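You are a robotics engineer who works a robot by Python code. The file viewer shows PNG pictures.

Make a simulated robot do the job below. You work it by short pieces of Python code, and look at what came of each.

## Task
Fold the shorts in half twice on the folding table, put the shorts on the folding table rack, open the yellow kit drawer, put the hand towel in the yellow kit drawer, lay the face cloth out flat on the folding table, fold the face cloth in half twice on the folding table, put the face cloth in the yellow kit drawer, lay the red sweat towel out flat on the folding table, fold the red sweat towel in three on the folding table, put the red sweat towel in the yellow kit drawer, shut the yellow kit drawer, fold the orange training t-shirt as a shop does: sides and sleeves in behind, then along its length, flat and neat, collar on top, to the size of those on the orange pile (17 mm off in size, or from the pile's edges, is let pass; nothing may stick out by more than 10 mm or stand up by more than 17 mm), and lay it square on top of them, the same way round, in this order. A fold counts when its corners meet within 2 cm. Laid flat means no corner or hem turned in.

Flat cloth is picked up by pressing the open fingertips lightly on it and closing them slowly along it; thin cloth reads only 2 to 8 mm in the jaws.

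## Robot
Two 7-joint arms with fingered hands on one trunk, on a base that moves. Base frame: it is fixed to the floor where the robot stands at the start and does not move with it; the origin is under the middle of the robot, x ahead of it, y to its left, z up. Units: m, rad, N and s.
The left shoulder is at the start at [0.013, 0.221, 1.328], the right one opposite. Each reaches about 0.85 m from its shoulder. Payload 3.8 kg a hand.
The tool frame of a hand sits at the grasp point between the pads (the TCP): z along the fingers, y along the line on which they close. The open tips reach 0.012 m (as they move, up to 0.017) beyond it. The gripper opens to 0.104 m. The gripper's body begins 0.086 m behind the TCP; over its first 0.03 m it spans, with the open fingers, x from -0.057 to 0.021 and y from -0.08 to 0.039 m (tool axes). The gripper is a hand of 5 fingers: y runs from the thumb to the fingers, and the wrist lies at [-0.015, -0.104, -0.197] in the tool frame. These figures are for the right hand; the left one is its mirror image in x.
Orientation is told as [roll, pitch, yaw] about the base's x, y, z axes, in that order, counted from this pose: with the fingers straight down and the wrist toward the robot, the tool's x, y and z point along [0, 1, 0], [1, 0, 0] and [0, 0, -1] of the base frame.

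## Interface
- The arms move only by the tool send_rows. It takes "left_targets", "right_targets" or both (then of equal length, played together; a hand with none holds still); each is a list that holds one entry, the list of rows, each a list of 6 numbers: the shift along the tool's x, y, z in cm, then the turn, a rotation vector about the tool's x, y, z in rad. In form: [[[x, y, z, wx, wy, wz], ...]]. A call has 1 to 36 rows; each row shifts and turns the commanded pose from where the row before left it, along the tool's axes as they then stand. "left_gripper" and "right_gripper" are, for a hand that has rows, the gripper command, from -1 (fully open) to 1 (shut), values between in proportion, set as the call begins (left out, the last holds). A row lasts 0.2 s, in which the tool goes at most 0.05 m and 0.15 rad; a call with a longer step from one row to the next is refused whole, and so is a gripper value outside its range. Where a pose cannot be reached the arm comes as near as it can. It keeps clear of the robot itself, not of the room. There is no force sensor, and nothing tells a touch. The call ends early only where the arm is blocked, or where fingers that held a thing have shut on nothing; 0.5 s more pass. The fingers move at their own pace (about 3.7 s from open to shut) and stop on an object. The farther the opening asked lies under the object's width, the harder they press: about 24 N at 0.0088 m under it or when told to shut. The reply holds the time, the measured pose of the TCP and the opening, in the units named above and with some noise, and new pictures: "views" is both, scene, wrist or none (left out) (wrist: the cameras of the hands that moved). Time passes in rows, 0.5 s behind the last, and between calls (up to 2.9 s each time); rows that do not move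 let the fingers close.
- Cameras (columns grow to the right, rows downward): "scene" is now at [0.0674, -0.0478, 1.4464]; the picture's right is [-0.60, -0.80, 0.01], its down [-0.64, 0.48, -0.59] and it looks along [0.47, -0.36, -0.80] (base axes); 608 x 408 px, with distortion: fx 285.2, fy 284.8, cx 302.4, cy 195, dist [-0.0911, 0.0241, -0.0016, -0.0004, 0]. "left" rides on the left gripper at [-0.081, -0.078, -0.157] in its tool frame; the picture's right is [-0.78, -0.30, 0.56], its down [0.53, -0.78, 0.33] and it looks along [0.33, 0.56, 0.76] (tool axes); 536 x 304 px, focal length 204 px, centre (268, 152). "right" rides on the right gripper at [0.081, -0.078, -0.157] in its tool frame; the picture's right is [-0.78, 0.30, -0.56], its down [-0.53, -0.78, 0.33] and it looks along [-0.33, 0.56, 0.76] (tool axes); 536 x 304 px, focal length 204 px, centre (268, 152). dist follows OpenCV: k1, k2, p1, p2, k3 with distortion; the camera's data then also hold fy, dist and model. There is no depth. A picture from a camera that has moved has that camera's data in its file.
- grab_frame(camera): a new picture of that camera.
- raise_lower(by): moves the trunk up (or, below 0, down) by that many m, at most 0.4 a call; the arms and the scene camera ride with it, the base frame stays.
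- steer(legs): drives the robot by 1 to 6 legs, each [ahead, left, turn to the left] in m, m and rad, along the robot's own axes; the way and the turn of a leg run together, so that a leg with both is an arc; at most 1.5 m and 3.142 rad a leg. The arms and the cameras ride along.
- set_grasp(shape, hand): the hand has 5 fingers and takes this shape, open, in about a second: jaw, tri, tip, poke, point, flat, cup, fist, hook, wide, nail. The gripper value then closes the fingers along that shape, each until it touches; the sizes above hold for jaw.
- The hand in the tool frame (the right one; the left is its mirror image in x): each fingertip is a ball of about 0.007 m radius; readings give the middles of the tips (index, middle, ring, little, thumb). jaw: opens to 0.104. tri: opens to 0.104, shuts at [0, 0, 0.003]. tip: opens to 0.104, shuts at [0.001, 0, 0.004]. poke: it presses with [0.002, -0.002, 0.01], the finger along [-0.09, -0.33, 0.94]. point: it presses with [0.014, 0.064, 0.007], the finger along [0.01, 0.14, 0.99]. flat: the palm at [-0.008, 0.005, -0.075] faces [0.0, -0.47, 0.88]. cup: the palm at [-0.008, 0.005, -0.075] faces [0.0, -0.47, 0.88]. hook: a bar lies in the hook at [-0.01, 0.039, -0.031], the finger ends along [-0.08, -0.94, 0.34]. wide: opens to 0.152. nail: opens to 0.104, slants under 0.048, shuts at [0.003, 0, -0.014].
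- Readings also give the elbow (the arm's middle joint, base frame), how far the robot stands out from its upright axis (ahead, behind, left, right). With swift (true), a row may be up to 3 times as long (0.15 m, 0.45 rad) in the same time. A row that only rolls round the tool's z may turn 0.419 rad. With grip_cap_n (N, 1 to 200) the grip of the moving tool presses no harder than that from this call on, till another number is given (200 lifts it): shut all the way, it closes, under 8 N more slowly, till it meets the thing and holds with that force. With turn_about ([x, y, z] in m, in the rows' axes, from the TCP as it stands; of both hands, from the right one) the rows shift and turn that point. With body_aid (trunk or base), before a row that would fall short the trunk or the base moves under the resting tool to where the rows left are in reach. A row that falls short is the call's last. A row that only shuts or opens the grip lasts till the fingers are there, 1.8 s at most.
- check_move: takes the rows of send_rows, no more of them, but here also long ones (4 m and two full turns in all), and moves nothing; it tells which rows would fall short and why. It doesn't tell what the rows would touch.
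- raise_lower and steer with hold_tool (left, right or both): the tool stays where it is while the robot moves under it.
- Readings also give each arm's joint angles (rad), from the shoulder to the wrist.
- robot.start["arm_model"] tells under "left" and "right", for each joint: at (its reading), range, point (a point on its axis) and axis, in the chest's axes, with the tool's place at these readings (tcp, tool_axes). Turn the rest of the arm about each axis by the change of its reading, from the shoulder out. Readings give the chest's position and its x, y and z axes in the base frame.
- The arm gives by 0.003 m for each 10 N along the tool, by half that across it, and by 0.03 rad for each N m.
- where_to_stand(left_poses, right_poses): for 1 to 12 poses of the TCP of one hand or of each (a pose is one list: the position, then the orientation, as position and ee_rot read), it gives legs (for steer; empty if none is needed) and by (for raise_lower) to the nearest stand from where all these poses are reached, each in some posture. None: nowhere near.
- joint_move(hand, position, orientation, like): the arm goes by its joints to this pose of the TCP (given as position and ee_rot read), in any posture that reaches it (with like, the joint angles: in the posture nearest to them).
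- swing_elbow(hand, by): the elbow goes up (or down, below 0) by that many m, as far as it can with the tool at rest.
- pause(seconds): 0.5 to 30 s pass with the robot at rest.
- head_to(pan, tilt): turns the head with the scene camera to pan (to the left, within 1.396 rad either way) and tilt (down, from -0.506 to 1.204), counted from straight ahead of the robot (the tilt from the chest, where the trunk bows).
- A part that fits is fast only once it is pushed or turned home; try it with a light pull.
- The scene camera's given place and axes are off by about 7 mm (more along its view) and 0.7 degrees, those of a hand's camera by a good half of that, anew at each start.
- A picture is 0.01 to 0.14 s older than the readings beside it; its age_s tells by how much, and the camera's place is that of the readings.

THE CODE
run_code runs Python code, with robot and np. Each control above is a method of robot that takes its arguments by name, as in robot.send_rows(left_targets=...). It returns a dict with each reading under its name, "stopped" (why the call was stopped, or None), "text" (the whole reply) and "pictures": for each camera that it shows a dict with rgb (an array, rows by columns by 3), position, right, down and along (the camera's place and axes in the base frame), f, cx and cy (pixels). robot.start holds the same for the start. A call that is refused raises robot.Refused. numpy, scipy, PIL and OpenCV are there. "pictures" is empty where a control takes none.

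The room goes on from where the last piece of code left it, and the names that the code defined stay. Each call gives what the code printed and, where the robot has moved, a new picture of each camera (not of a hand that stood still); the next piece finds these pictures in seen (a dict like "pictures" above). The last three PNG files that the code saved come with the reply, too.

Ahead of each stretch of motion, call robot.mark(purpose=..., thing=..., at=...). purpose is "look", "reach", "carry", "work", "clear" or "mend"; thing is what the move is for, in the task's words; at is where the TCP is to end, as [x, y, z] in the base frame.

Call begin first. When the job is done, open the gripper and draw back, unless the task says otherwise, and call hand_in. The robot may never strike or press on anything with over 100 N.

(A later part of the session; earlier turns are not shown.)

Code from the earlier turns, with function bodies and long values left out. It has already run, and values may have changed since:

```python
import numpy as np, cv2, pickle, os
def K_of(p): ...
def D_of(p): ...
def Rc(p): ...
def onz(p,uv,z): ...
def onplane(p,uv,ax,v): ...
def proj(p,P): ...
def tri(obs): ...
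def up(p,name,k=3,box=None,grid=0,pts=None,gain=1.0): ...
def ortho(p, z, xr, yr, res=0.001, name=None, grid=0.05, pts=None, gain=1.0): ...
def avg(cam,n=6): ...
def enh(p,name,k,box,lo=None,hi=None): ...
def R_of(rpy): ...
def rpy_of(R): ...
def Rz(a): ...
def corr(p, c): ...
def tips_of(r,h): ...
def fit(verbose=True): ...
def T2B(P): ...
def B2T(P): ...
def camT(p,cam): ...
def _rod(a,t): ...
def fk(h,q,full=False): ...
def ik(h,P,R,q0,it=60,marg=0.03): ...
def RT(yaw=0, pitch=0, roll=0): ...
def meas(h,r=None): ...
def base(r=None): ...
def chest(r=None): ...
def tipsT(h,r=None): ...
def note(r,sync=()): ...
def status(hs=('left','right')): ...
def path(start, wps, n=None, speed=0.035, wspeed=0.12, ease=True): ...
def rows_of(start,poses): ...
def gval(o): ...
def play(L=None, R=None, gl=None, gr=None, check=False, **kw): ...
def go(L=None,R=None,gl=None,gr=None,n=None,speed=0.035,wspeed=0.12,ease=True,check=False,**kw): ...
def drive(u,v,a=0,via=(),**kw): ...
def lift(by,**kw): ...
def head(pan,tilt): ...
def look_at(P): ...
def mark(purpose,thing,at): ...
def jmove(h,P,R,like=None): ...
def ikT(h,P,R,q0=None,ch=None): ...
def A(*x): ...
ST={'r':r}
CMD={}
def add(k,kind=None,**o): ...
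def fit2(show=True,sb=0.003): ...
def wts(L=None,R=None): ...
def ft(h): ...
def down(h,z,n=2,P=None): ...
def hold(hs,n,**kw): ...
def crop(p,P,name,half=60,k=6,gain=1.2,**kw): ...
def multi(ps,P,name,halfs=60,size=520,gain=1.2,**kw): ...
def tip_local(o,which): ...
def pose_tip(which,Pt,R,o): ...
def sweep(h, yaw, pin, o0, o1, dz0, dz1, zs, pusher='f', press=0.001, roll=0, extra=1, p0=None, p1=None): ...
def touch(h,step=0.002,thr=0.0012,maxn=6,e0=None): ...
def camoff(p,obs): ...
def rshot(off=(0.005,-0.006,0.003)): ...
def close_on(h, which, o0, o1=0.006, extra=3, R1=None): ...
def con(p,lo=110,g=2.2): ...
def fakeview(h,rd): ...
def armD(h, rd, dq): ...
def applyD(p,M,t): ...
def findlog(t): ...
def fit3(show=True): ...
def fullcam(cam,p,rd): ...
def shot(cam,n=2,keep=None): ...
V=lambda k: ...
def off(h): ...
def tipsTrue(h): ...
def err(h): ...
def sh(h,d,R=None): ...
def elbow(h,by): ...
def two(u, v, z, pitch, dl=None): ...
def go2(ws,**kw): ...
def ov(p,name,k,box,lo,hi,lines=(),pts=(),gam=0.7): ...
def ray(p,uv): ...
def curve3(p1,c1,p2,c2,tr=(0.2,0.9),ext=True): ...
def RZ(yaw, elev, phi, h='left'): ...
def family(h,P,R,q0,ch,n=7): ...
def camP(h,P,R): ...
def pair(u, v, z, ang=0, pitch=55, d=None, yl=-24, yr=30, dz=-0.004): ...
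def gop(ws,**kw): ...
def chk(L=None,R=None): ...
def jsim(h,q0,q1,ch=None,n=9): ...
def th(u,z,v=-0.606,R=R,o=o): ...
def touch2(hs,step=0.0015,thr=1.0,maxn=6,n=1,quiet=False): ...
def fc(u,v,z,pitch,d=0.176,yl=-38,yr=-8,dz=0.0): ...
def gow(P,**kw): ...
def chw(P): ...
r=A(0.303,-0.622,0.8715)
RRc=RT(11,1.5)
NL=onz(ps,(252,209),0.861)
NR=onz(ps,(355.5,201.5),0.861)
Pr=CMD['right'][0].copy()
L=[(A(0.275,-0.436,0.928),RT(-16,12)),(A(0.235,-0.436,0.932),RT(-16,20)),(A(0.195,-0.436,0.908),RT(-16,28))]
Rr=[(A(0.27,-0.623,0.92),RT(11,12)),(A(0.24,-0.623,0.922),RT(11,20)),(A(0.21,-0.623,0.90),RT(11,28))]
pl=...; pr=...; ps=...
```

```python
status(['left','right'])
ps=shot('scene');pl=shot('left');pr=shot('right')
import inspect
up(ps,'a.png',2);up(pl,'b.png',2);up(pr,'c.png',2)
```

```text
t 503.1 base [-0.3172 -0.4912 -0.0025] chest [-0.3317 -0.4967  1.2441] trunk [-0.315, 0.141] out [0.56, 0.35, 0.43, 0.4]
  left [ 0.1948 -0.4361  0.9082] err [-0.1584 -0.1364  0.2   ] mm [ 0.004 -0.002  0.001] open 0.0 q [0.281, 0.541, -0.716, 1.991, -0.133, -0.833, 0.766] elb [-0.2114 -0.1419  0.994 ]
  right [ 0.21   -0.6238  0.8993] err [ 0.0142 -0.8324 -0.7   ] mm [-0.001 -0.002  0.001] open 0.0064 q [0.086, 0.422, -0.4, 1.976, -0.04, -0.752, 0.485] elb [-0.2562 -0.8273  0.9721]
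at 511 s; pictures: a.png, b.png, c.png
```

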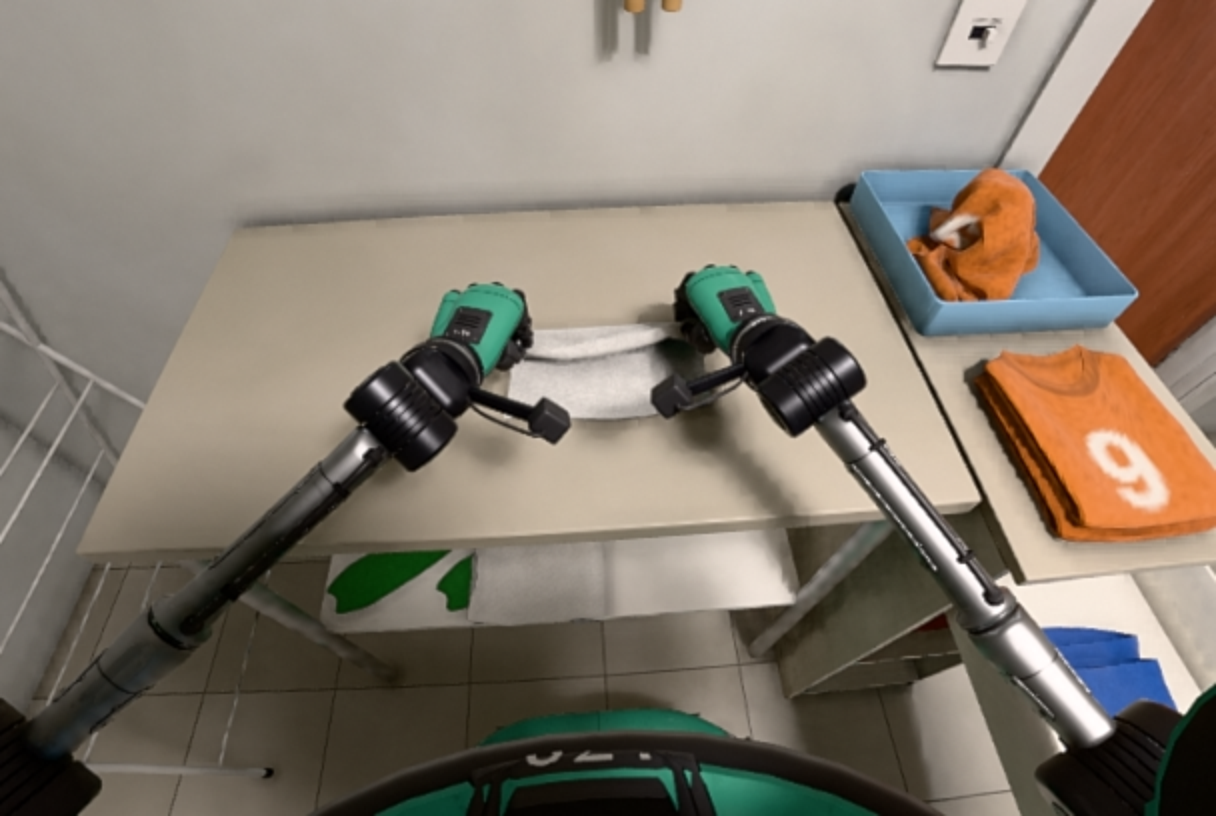

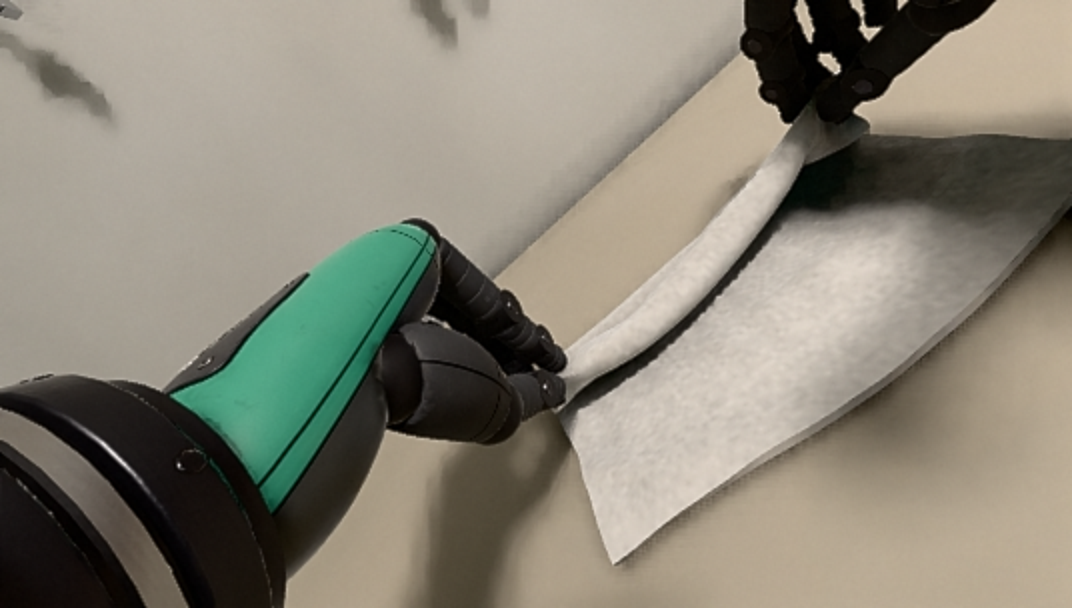

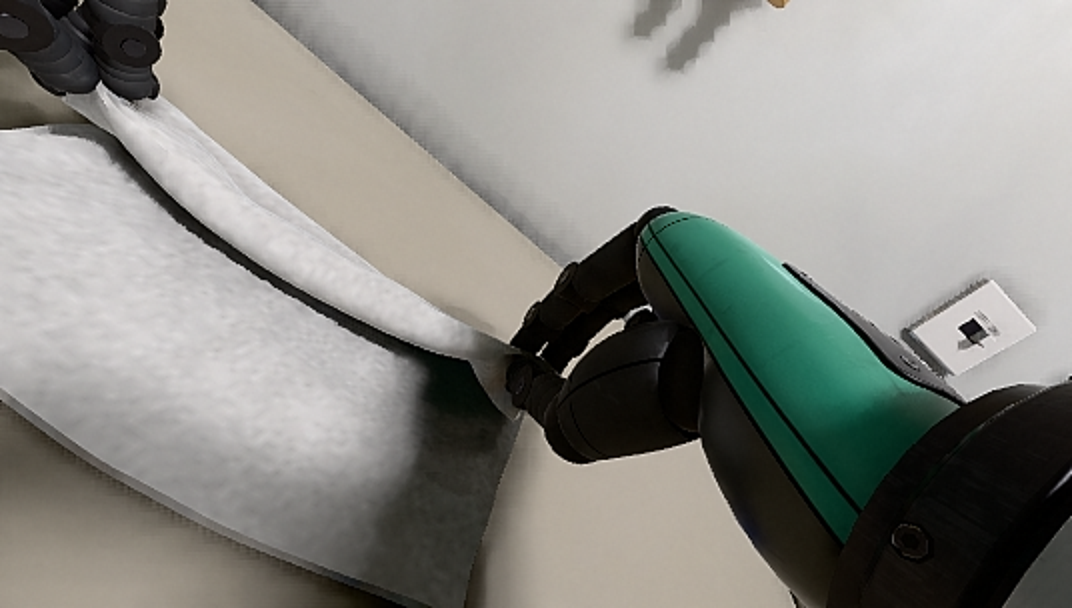

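```python
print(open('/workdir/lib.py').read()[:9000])
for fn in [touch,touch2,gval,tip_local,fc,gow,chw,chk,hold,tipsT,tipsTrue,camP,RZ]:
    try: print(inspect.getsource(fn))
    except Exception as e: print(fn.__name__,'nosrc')
up(pl,'b.png',5,box=(260,30,480,230));up(pr,'c.png',4,box=(0,20,290,230));up(ps,'a.png',6,box=(220,130,400,230))
```

```text
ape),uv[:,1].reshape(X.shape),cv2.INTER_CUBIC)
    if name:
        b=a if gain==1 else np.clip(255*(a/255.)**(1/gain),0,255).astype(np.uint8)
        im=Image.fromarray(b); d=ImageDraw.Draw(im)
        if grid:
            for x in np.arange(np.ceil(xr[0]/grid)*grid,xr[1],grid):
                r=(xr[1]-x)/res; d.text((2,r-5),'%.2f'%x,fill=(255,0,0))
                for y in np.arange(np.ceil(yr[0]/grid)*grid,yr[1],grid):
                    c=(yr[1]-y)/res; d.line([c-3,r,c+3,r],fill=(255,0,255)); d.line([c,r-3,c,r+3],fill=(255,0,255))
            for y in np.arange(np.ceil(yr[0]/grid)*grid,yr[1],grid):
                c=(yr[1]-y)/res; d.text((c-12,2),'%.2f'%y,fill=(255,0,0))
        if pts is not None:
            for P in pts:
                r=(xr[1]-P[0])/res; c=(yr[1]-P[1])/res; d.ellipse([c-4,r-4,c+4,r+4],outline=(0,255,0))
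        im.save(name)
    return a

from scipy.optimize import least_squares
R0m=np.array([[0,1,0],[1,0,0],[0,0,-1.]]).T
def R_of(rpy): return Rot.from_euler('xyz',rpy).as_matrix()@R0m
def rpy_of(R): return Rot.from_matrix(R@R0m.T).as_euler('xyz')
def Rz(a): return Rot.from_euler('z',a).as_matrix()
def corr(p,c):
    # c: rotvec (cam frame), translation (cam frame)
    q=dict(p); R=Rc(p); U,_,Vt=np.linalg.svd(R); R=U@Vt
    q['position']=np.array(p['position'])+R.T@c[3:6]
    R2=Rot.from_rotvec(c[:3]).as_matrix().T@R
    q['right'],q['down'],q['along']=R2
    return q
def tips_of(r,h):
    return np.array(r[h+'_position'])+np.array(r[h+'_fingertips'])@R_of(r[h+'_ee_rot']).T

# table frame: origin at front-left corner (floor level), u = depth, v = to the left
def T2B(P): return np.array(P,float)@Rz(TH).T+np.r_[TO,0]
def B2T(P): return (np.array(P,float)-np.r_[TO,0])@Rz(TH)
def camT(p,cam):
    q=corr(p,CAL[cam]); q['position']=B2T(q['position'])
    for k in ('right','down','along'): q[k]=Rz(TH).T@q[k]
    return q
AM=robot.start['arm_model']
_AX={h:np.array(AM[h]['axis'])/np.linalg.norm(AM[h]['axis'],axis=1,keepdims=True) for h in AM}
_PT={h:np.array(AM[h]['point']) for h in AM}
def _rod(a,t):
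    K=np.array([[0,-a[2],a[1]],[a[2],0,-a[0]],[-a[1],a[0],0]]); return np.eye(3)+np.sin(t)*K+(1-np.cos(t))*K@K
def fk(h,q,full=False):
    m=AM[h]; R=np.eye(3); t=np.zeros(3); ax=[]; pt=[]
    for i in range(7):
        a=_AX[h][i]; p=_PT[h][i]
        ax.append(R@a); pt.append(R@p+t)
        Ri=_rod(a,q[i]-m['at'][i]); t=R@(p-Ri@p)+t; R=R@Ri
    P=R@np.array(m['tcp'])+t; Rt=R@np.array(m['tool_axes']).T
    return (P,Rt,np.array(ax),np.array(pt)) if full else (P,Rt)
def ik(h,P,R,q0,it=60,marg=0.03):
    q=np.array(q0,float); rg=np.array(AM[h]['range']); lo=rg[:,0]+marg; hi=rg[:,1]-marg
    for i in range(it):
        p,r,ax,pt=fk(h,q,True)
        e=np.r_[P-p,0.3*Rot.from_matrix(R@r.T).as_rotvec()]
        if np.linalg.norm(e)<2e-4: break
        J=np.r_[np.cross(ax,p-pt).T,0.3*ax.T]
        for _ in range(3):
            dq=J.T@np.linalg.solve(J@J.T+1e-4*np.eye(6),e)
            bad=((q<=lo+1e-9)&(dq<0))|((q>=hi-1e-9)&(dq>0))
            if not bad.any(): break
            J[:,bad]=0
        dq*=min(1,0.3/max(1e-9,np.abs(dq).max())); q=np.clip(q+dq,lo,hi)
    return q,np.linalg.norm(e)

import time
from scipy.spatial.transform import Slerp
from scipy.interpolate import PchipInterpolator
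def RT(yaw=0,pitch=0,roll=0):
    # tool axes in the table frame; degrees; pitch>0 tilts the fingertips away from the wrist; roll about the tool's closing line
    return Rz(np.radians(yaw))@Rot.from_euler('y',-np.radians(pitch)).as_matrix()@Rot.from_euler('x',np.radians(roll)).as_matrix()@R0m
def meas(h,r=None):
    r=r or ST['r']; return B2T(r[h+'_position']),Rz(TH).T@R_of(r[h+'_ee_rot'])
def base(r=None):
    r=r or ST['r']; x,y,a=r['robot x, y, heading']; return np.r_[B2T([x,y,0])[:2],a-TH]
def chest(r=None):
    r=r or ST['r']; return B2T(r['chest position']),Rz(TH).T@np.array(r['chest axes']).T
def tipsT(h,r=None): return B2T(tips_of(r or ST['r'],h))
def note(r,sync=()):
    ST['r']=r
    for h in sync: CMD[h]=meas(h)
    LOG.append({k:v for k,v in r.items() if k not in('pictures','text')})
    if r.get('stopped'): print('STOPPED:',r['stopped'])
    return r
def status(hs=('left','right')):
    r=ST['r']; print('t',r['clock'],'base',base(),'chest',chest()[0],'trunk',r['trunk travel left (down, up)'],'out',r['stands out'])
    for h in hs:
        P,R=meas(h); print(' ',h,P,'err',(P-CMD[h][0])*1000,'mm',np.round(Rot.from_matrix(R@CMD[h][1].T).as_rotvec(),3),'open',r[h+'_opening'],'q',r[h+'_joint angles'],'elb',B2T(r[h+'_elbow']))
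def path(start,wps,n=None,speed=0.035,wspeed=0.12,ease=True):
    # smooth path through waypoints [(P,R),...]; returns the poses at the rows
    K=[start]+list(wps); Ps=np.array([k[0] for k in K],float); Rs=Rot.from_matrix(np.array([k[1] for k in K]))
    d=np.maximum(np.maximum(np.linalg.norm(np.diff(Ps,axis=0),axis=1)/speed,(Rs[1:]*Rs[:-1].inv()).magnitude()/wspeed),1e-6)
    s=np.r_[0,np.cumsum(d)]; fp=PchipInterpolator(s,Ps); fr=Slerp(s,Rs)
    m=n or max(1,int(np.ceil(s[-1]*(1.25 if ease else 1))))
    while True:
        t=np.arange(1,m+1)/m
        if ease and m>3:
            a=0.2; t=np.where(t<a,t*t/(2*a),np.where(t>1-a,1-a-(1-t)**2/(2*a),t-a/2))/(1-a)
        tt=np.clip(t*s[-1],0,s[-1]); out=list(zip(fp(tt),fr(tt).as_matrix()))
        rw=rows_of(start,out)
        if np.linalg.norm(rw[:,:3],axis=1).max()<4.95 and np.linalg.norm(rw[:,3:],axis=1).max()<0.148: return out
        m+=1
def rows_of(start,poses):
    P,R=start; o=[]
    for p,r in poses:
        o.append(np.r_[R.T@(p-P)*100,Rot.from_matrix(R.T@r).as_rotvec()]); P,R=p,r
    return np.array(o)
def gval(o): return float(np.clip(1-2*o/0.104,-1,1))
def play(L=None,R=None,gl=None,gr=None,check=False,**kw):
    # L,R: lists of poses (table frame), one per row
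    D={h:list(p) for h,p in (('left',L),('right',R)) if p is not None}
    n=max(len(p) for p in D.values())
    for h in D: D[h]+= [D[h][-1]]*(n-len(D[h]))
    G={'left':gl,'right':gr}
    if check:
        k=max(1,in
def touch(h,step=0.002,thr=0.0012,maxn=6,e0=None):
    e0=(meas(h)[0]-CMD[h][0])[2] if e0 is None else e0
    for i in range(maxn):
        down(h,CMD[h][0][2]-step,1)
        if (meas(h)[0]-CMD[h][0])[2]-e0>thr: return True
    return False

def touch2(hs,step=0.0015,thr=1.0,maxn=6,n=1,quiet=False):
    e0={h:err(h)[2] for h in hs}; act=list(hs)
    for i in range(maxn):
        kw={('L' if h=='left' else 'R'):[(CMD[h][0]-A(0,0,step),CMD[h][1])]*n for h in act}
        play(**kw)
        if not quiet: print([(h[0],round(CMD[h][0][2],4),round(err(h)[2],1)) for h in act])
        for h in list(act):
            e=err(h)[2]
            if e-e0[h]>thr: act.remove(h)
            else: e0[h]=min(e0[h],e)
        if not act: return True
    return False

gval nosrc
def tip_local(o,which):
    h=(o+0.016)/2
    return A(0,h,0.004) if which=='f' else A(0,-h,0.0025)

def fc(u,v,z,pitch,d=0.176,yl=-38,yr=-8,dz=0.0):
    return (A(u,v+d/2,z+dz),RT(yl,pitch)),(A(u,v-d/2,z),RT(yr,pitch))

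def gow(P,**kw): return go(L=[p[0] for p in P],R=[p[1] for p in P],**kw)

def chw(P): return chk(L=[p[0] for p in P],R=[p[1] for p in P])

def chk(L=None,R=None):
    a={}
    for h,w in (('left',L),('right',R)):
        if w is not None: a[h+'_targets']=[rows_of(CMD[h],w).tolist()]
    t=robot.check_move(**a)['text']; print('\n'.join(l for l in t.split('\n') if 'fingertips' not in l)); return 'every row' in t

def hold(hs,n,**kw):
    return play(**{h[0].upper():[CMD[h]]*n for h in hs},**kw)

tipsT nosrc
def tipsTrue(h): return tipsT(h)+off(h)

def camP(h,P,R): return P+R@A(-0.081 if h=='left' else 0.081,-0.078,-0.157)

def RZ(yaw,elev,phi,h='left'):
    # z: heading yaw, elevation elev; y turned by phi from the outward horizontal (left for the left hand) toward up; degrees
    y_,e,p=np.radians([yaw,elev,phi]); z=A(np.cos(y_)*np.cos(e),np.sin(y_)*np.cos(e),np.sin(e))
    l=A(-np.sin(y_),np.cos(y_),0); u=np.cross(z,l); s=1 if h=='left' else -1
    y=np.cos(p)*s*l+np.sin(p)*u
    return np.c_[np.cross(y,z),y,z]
at 511 s; pictures: b.png, c.png, a.png
```

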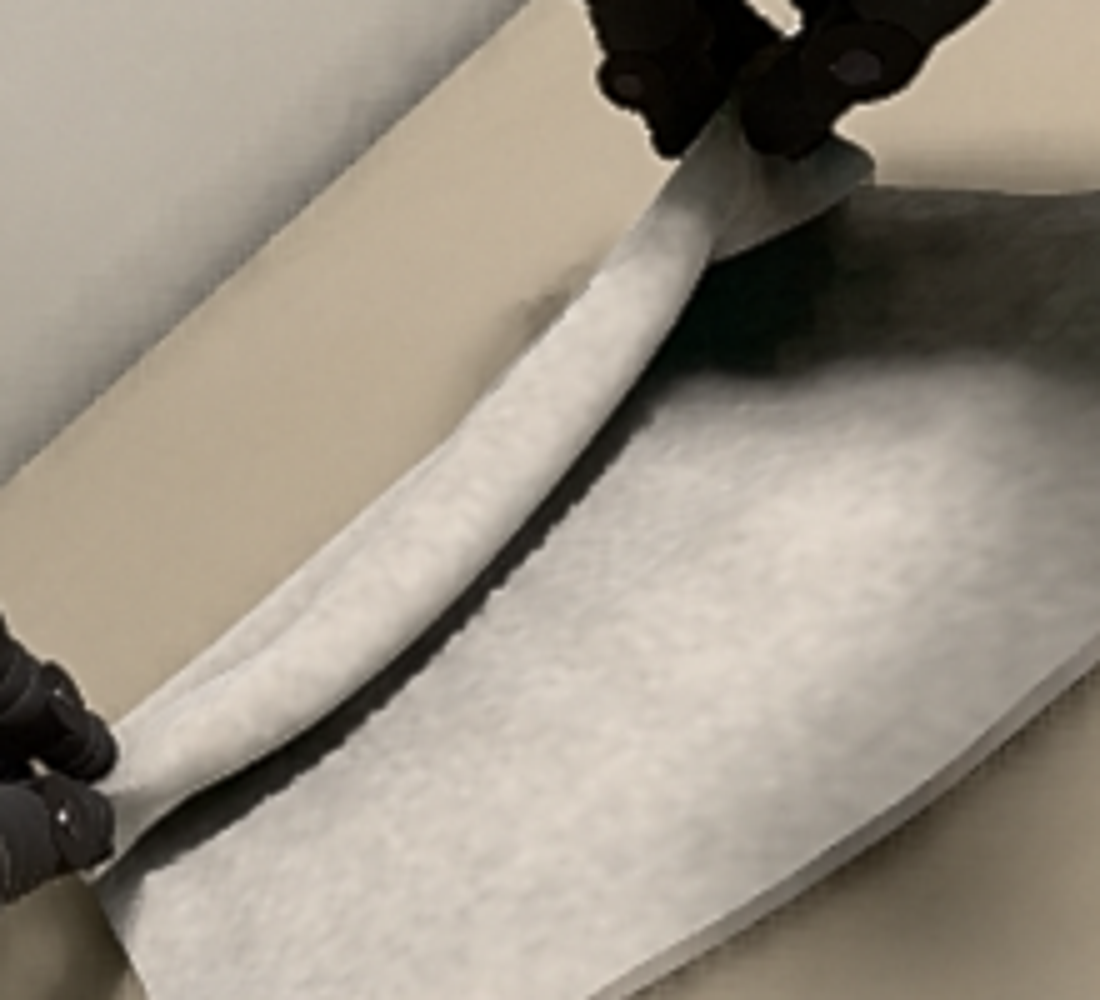

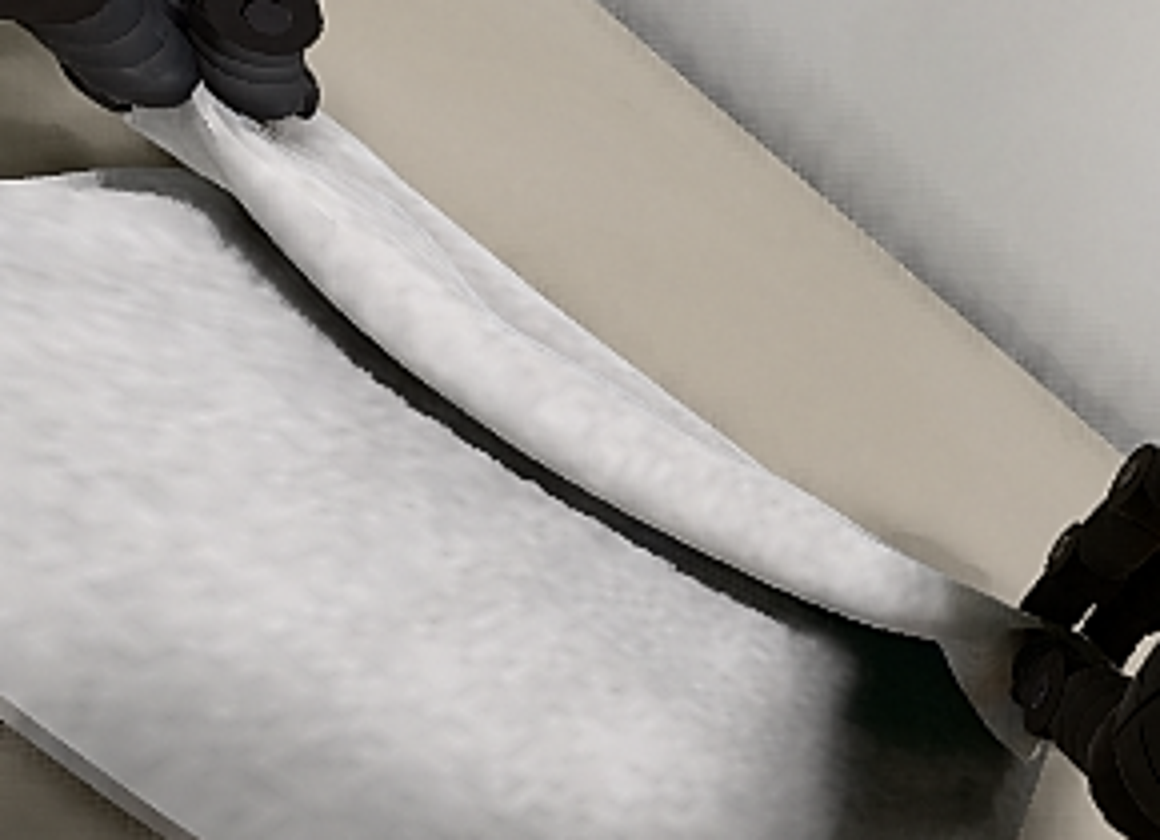

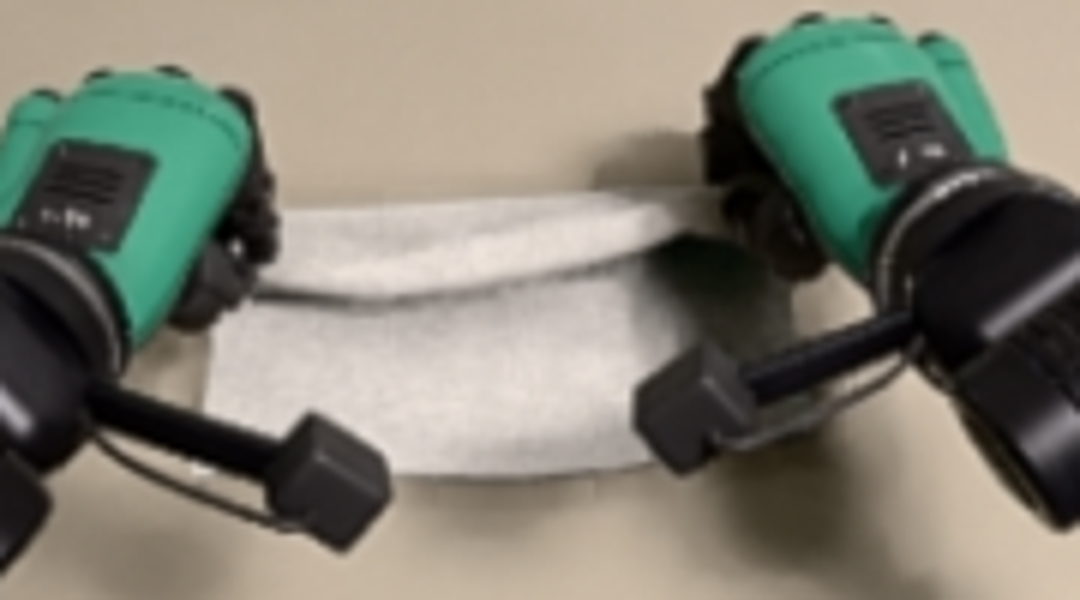

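```python
mark('work','face cloth',A(0.168,-0.436,0.884))
go(L=[(A(0.178,-0.436,0.897),RT(-16,22)),(A(0.168,-0.436,0.884),RT(-16,14))],R=[(A(0.192,-0.623,0.89),RT(11,24)),(A(0.183,-0.623,0.88),RT(11,20))],n=5)
status()
ps=shot('scene');pl=shot('left');pr=shot('right')
up(pl,'b.png',4,box=(260,30,536,300));up(pr,'c.png',4,box=(0,20,290,300));ortho(ps,0.865,(0.05,0.33),(-0.72,-0.34),0.0004,'a.png',0.02)
```

```text
t 513.0 base [-0.3172 -0.4912 -0.0025] chest [-0.3317 -0.4967  1.2443] trunk [-0.315, 0.141] out [0.54, 0.35, 0.43, 0.41]
  left [ 0.1673 -0.4362  0.8842] err [-0.663  -0.1701  0.2   ] mm [-0.    -0.001  0.001] open 0.0 q [0.351, 0.534, -0.75, 1.993, 0.091, -1.068, 0.668] elb [-0.1946 -0.1438  0.9991]
  right [ 0.183  -0.6231  0.8795] err [ 0.0396 -0.1456 -0.5   ] mm [0.002 0.    0.001] open 0.0064 q [0.086, 0.457, -0.431, 2.012, 0.031, -0.897, 0.482] elb [-0.2564 -0.8353  0.9759]
at 513 s; pictures: scene, right, left, b.png, c.png, a.png
```

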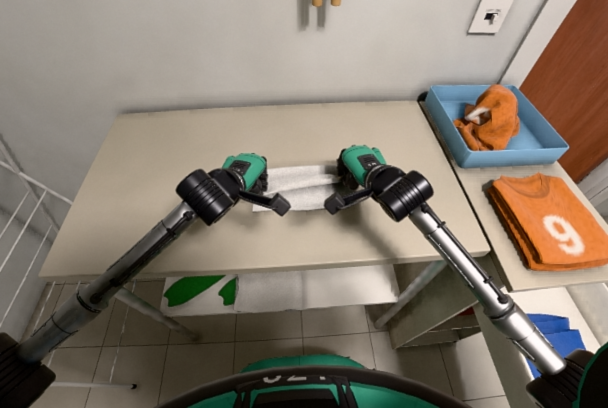

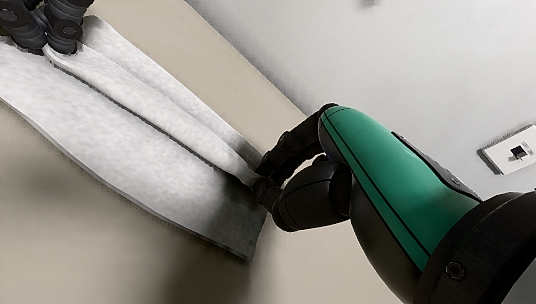

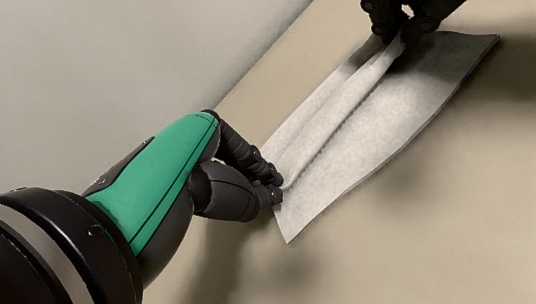

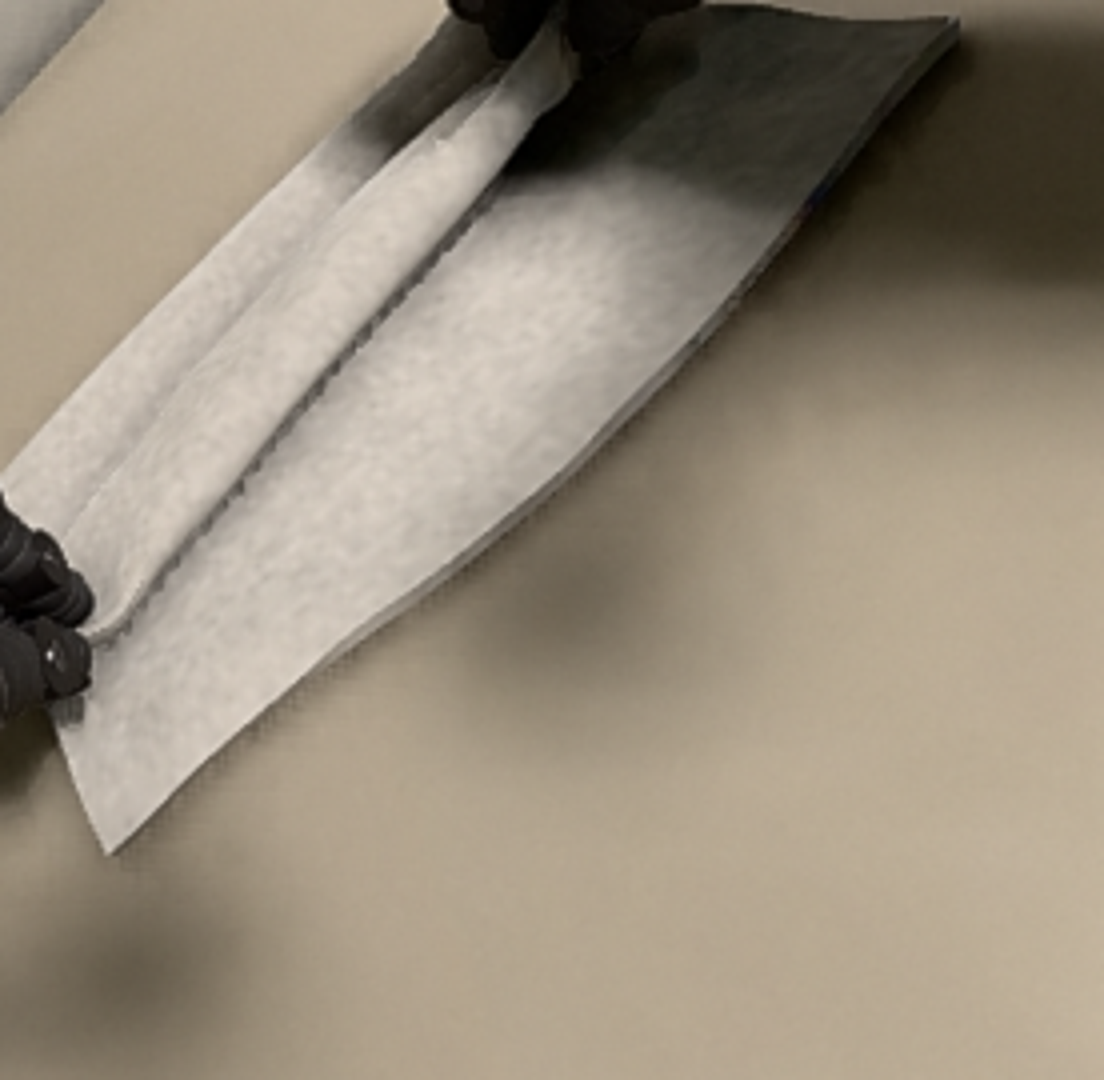

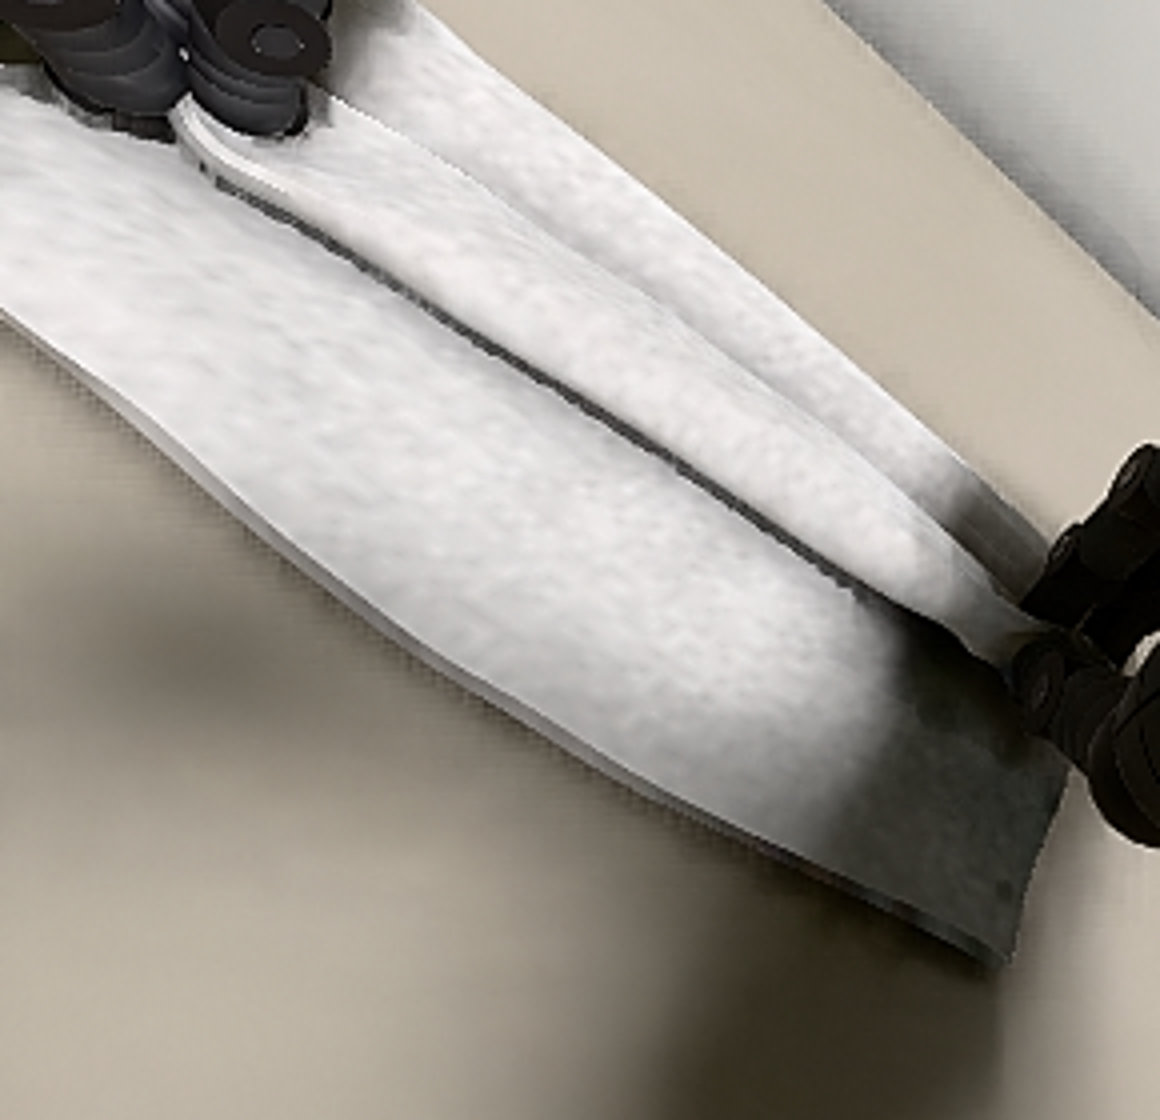

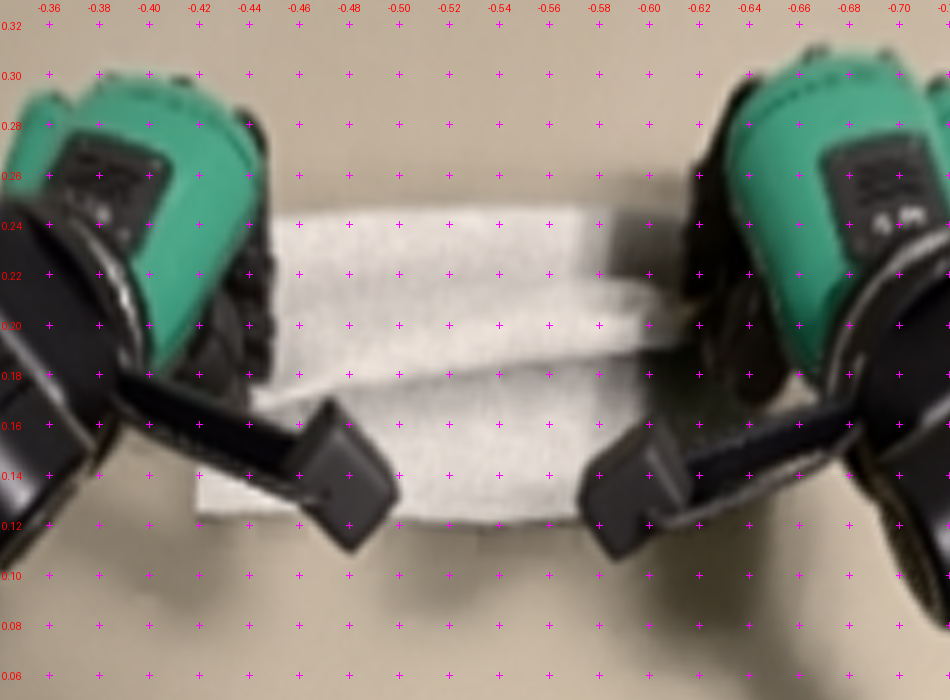

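```python
go(L=[(A(0.161,-0.434,0.886),RT(-16,12))],R=[(A(0.174,-0.625,0.882),RT(11,16))],n=2)
go(L=[(A(0.161,-0.434,0.893),RT(-16,4))],R=[(A(0.174,-0.625,0.889),RT(11,4))],n=7,gl=gval(0.06),gr=gval(0.06),ease=False)
status()
ps=shot('scene');pl=shot('left');pr=shot('right')
up(pl,'b.png',4,box=(260,0,536,270));up(pr,'c.png',4,box=(0,0,290,280));ortho(ps,0.865,(0.05,0.33),(-0.72,-0.34),0.0004,'a.png',0.02)
```

```text
t 515.7 base [-0.3172 -0.4912 -0.0025] chest [-0.3316 -0.4967  1.2442] trunk [-0.315, 0.141] out [0.56, 0.35, 0.42, 0.41]
  left [ 0.1608 -0.4339  0.893 ] err [-0.1777  0.0678  0.    ] mm [0.    0.002 0.001] open 0.0594 q [0.466, 0.506, -0.754, 1.963, 0.276, -1.276, 0.604] elb [-0.1654 -0.152   1.008 ]
  right [ 0.1738 -0.6251  0.8895] err [-0.2266 -0.1017  0.5   ] mm [-0.004 -0.001  0.004] open 0.0612 q [0.274, 0.438, -0.454, 1.974, 0.246, -1.279, 0.398] elb [-0.2061 -0.8301  0.985 ]
at 516 s; pictures: scene, right, left, b.png, c.png, a.png
```

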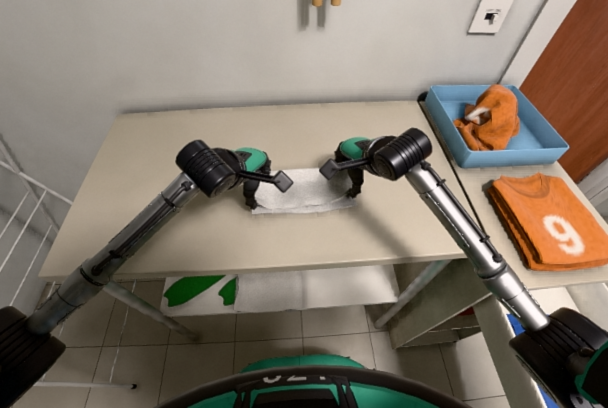

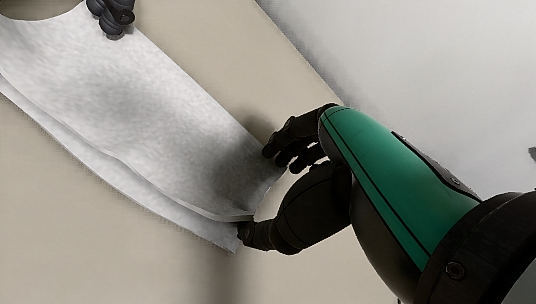

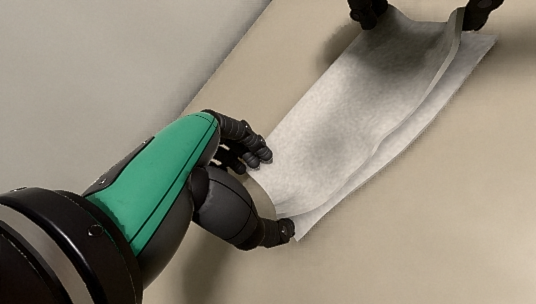

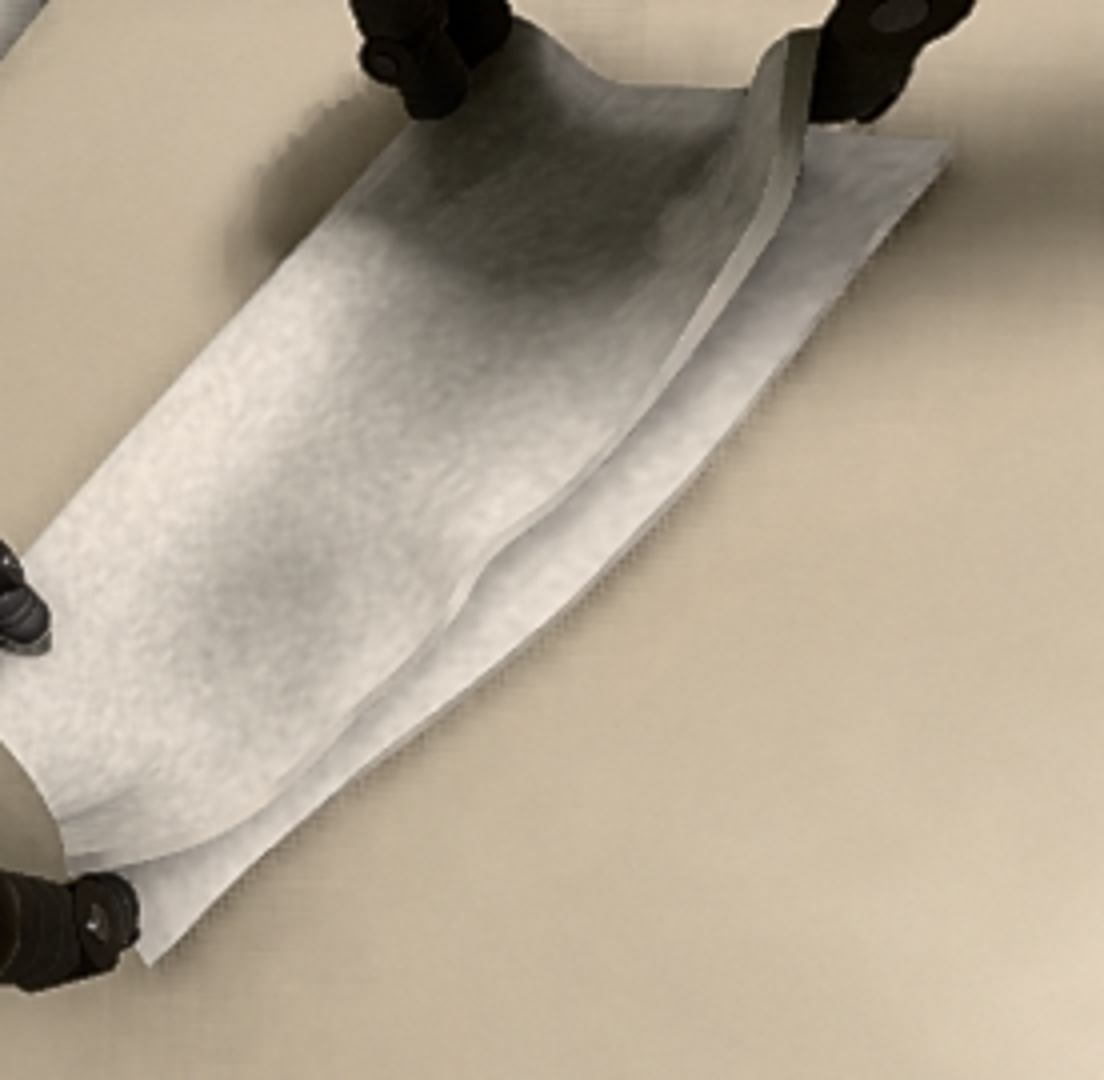

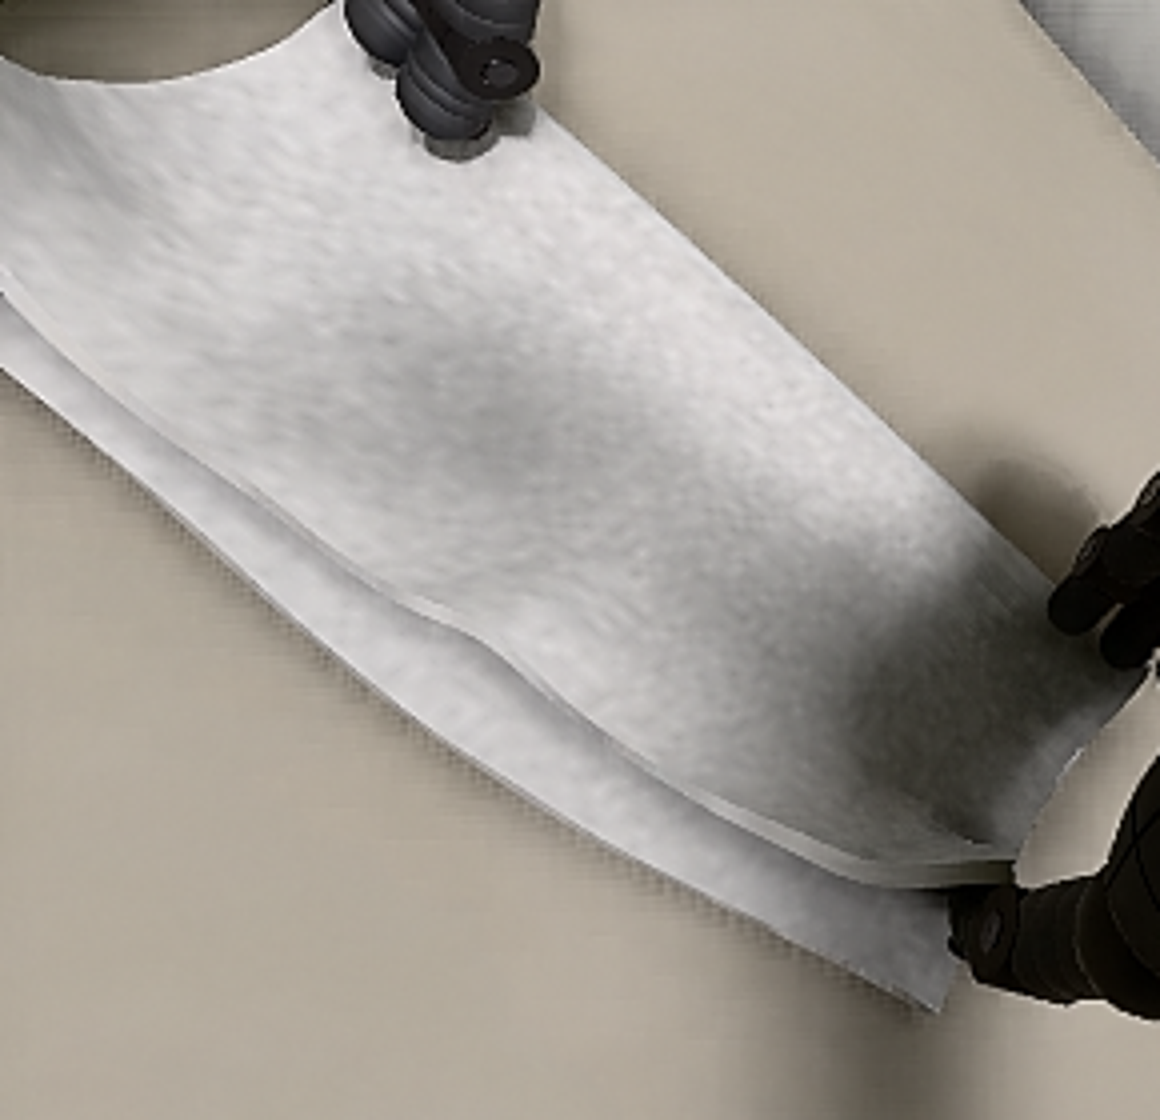

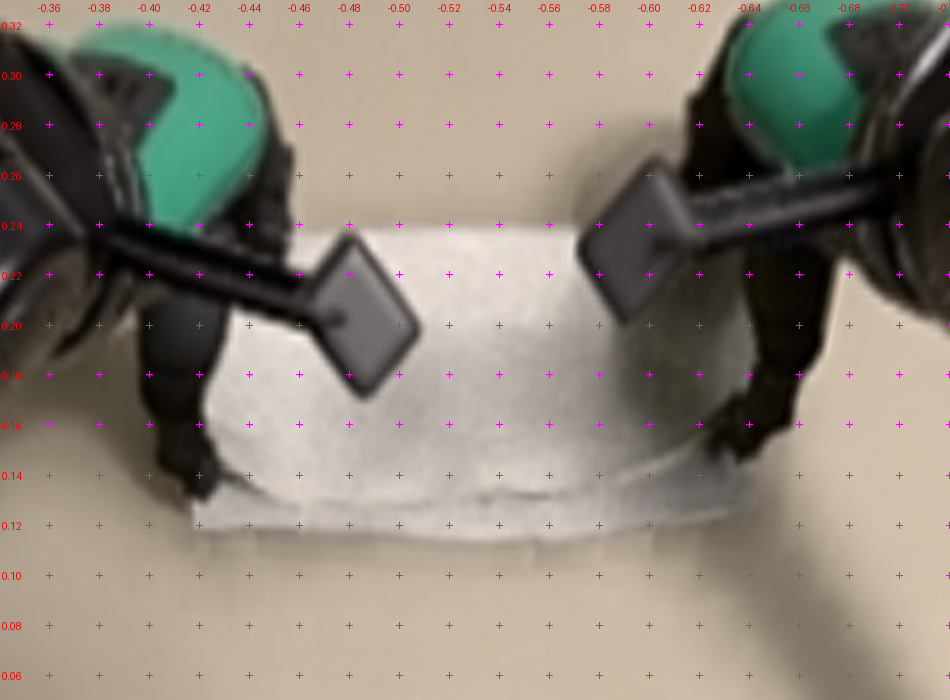

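```python
mark('clear','face cloth',A(0.125,-0.42,0.94))
go(L=[(A(0.135,-0.428,0.894),RT(-16,4)),(A(0.118,-0.41,0.94),RT(-16,6))],R=[(A(0.146,-0.631,0.89),RT(13,4)),(A(0.135,-0.66,0.94),RT(25,6))],n=6)
status()
ps=shot('scene');pl=shot('left');pr=shot('right')
ortho(pl,0.865,(0.05,0.33),(-0.72,-0.34),0.0004,'b.png',0.02);ortho(pr,0.865,(0.05,0.33),(-0.72,-0.34),0.0004,'c.png',0.02);ortho(ps,0.865,(0.05,0.33),(-0.72,-0.34),0.0004,'a.png',0.02)
```

```text
t 517.4 base [-0.3172 -0.4912 -0.0025] chest [-0.3314 -0.4968  1.2442] trunk [-0.315, 0.141] out [0.52, 0.35, 0.45, 0.47]
  left [ 0.1178 -0.41    0.9397] err [-0.2378  0.0213 -0.3   ] mm [0.    0.002 0.001] open 0.0594 q [0.386, 0.635, -0.674, 2.231, 0.311, -1.374, 0.642] elb [-0.1898 -0.1172  1.0171]
  right [ 0.1348 -0.6597  0.9401] err [-0.1612  0.3029  0.1   ] mm [-0.    -0.004 -0.   ] open 0.0612 q [0.178, 0.667, -0.29, 2.183, 0.609, -1.243, 0.187] elb [-0.2341 -0.8921  1.0129]
at 517 s; pictures: scene, right, left, b.png, c.png, a.png
```

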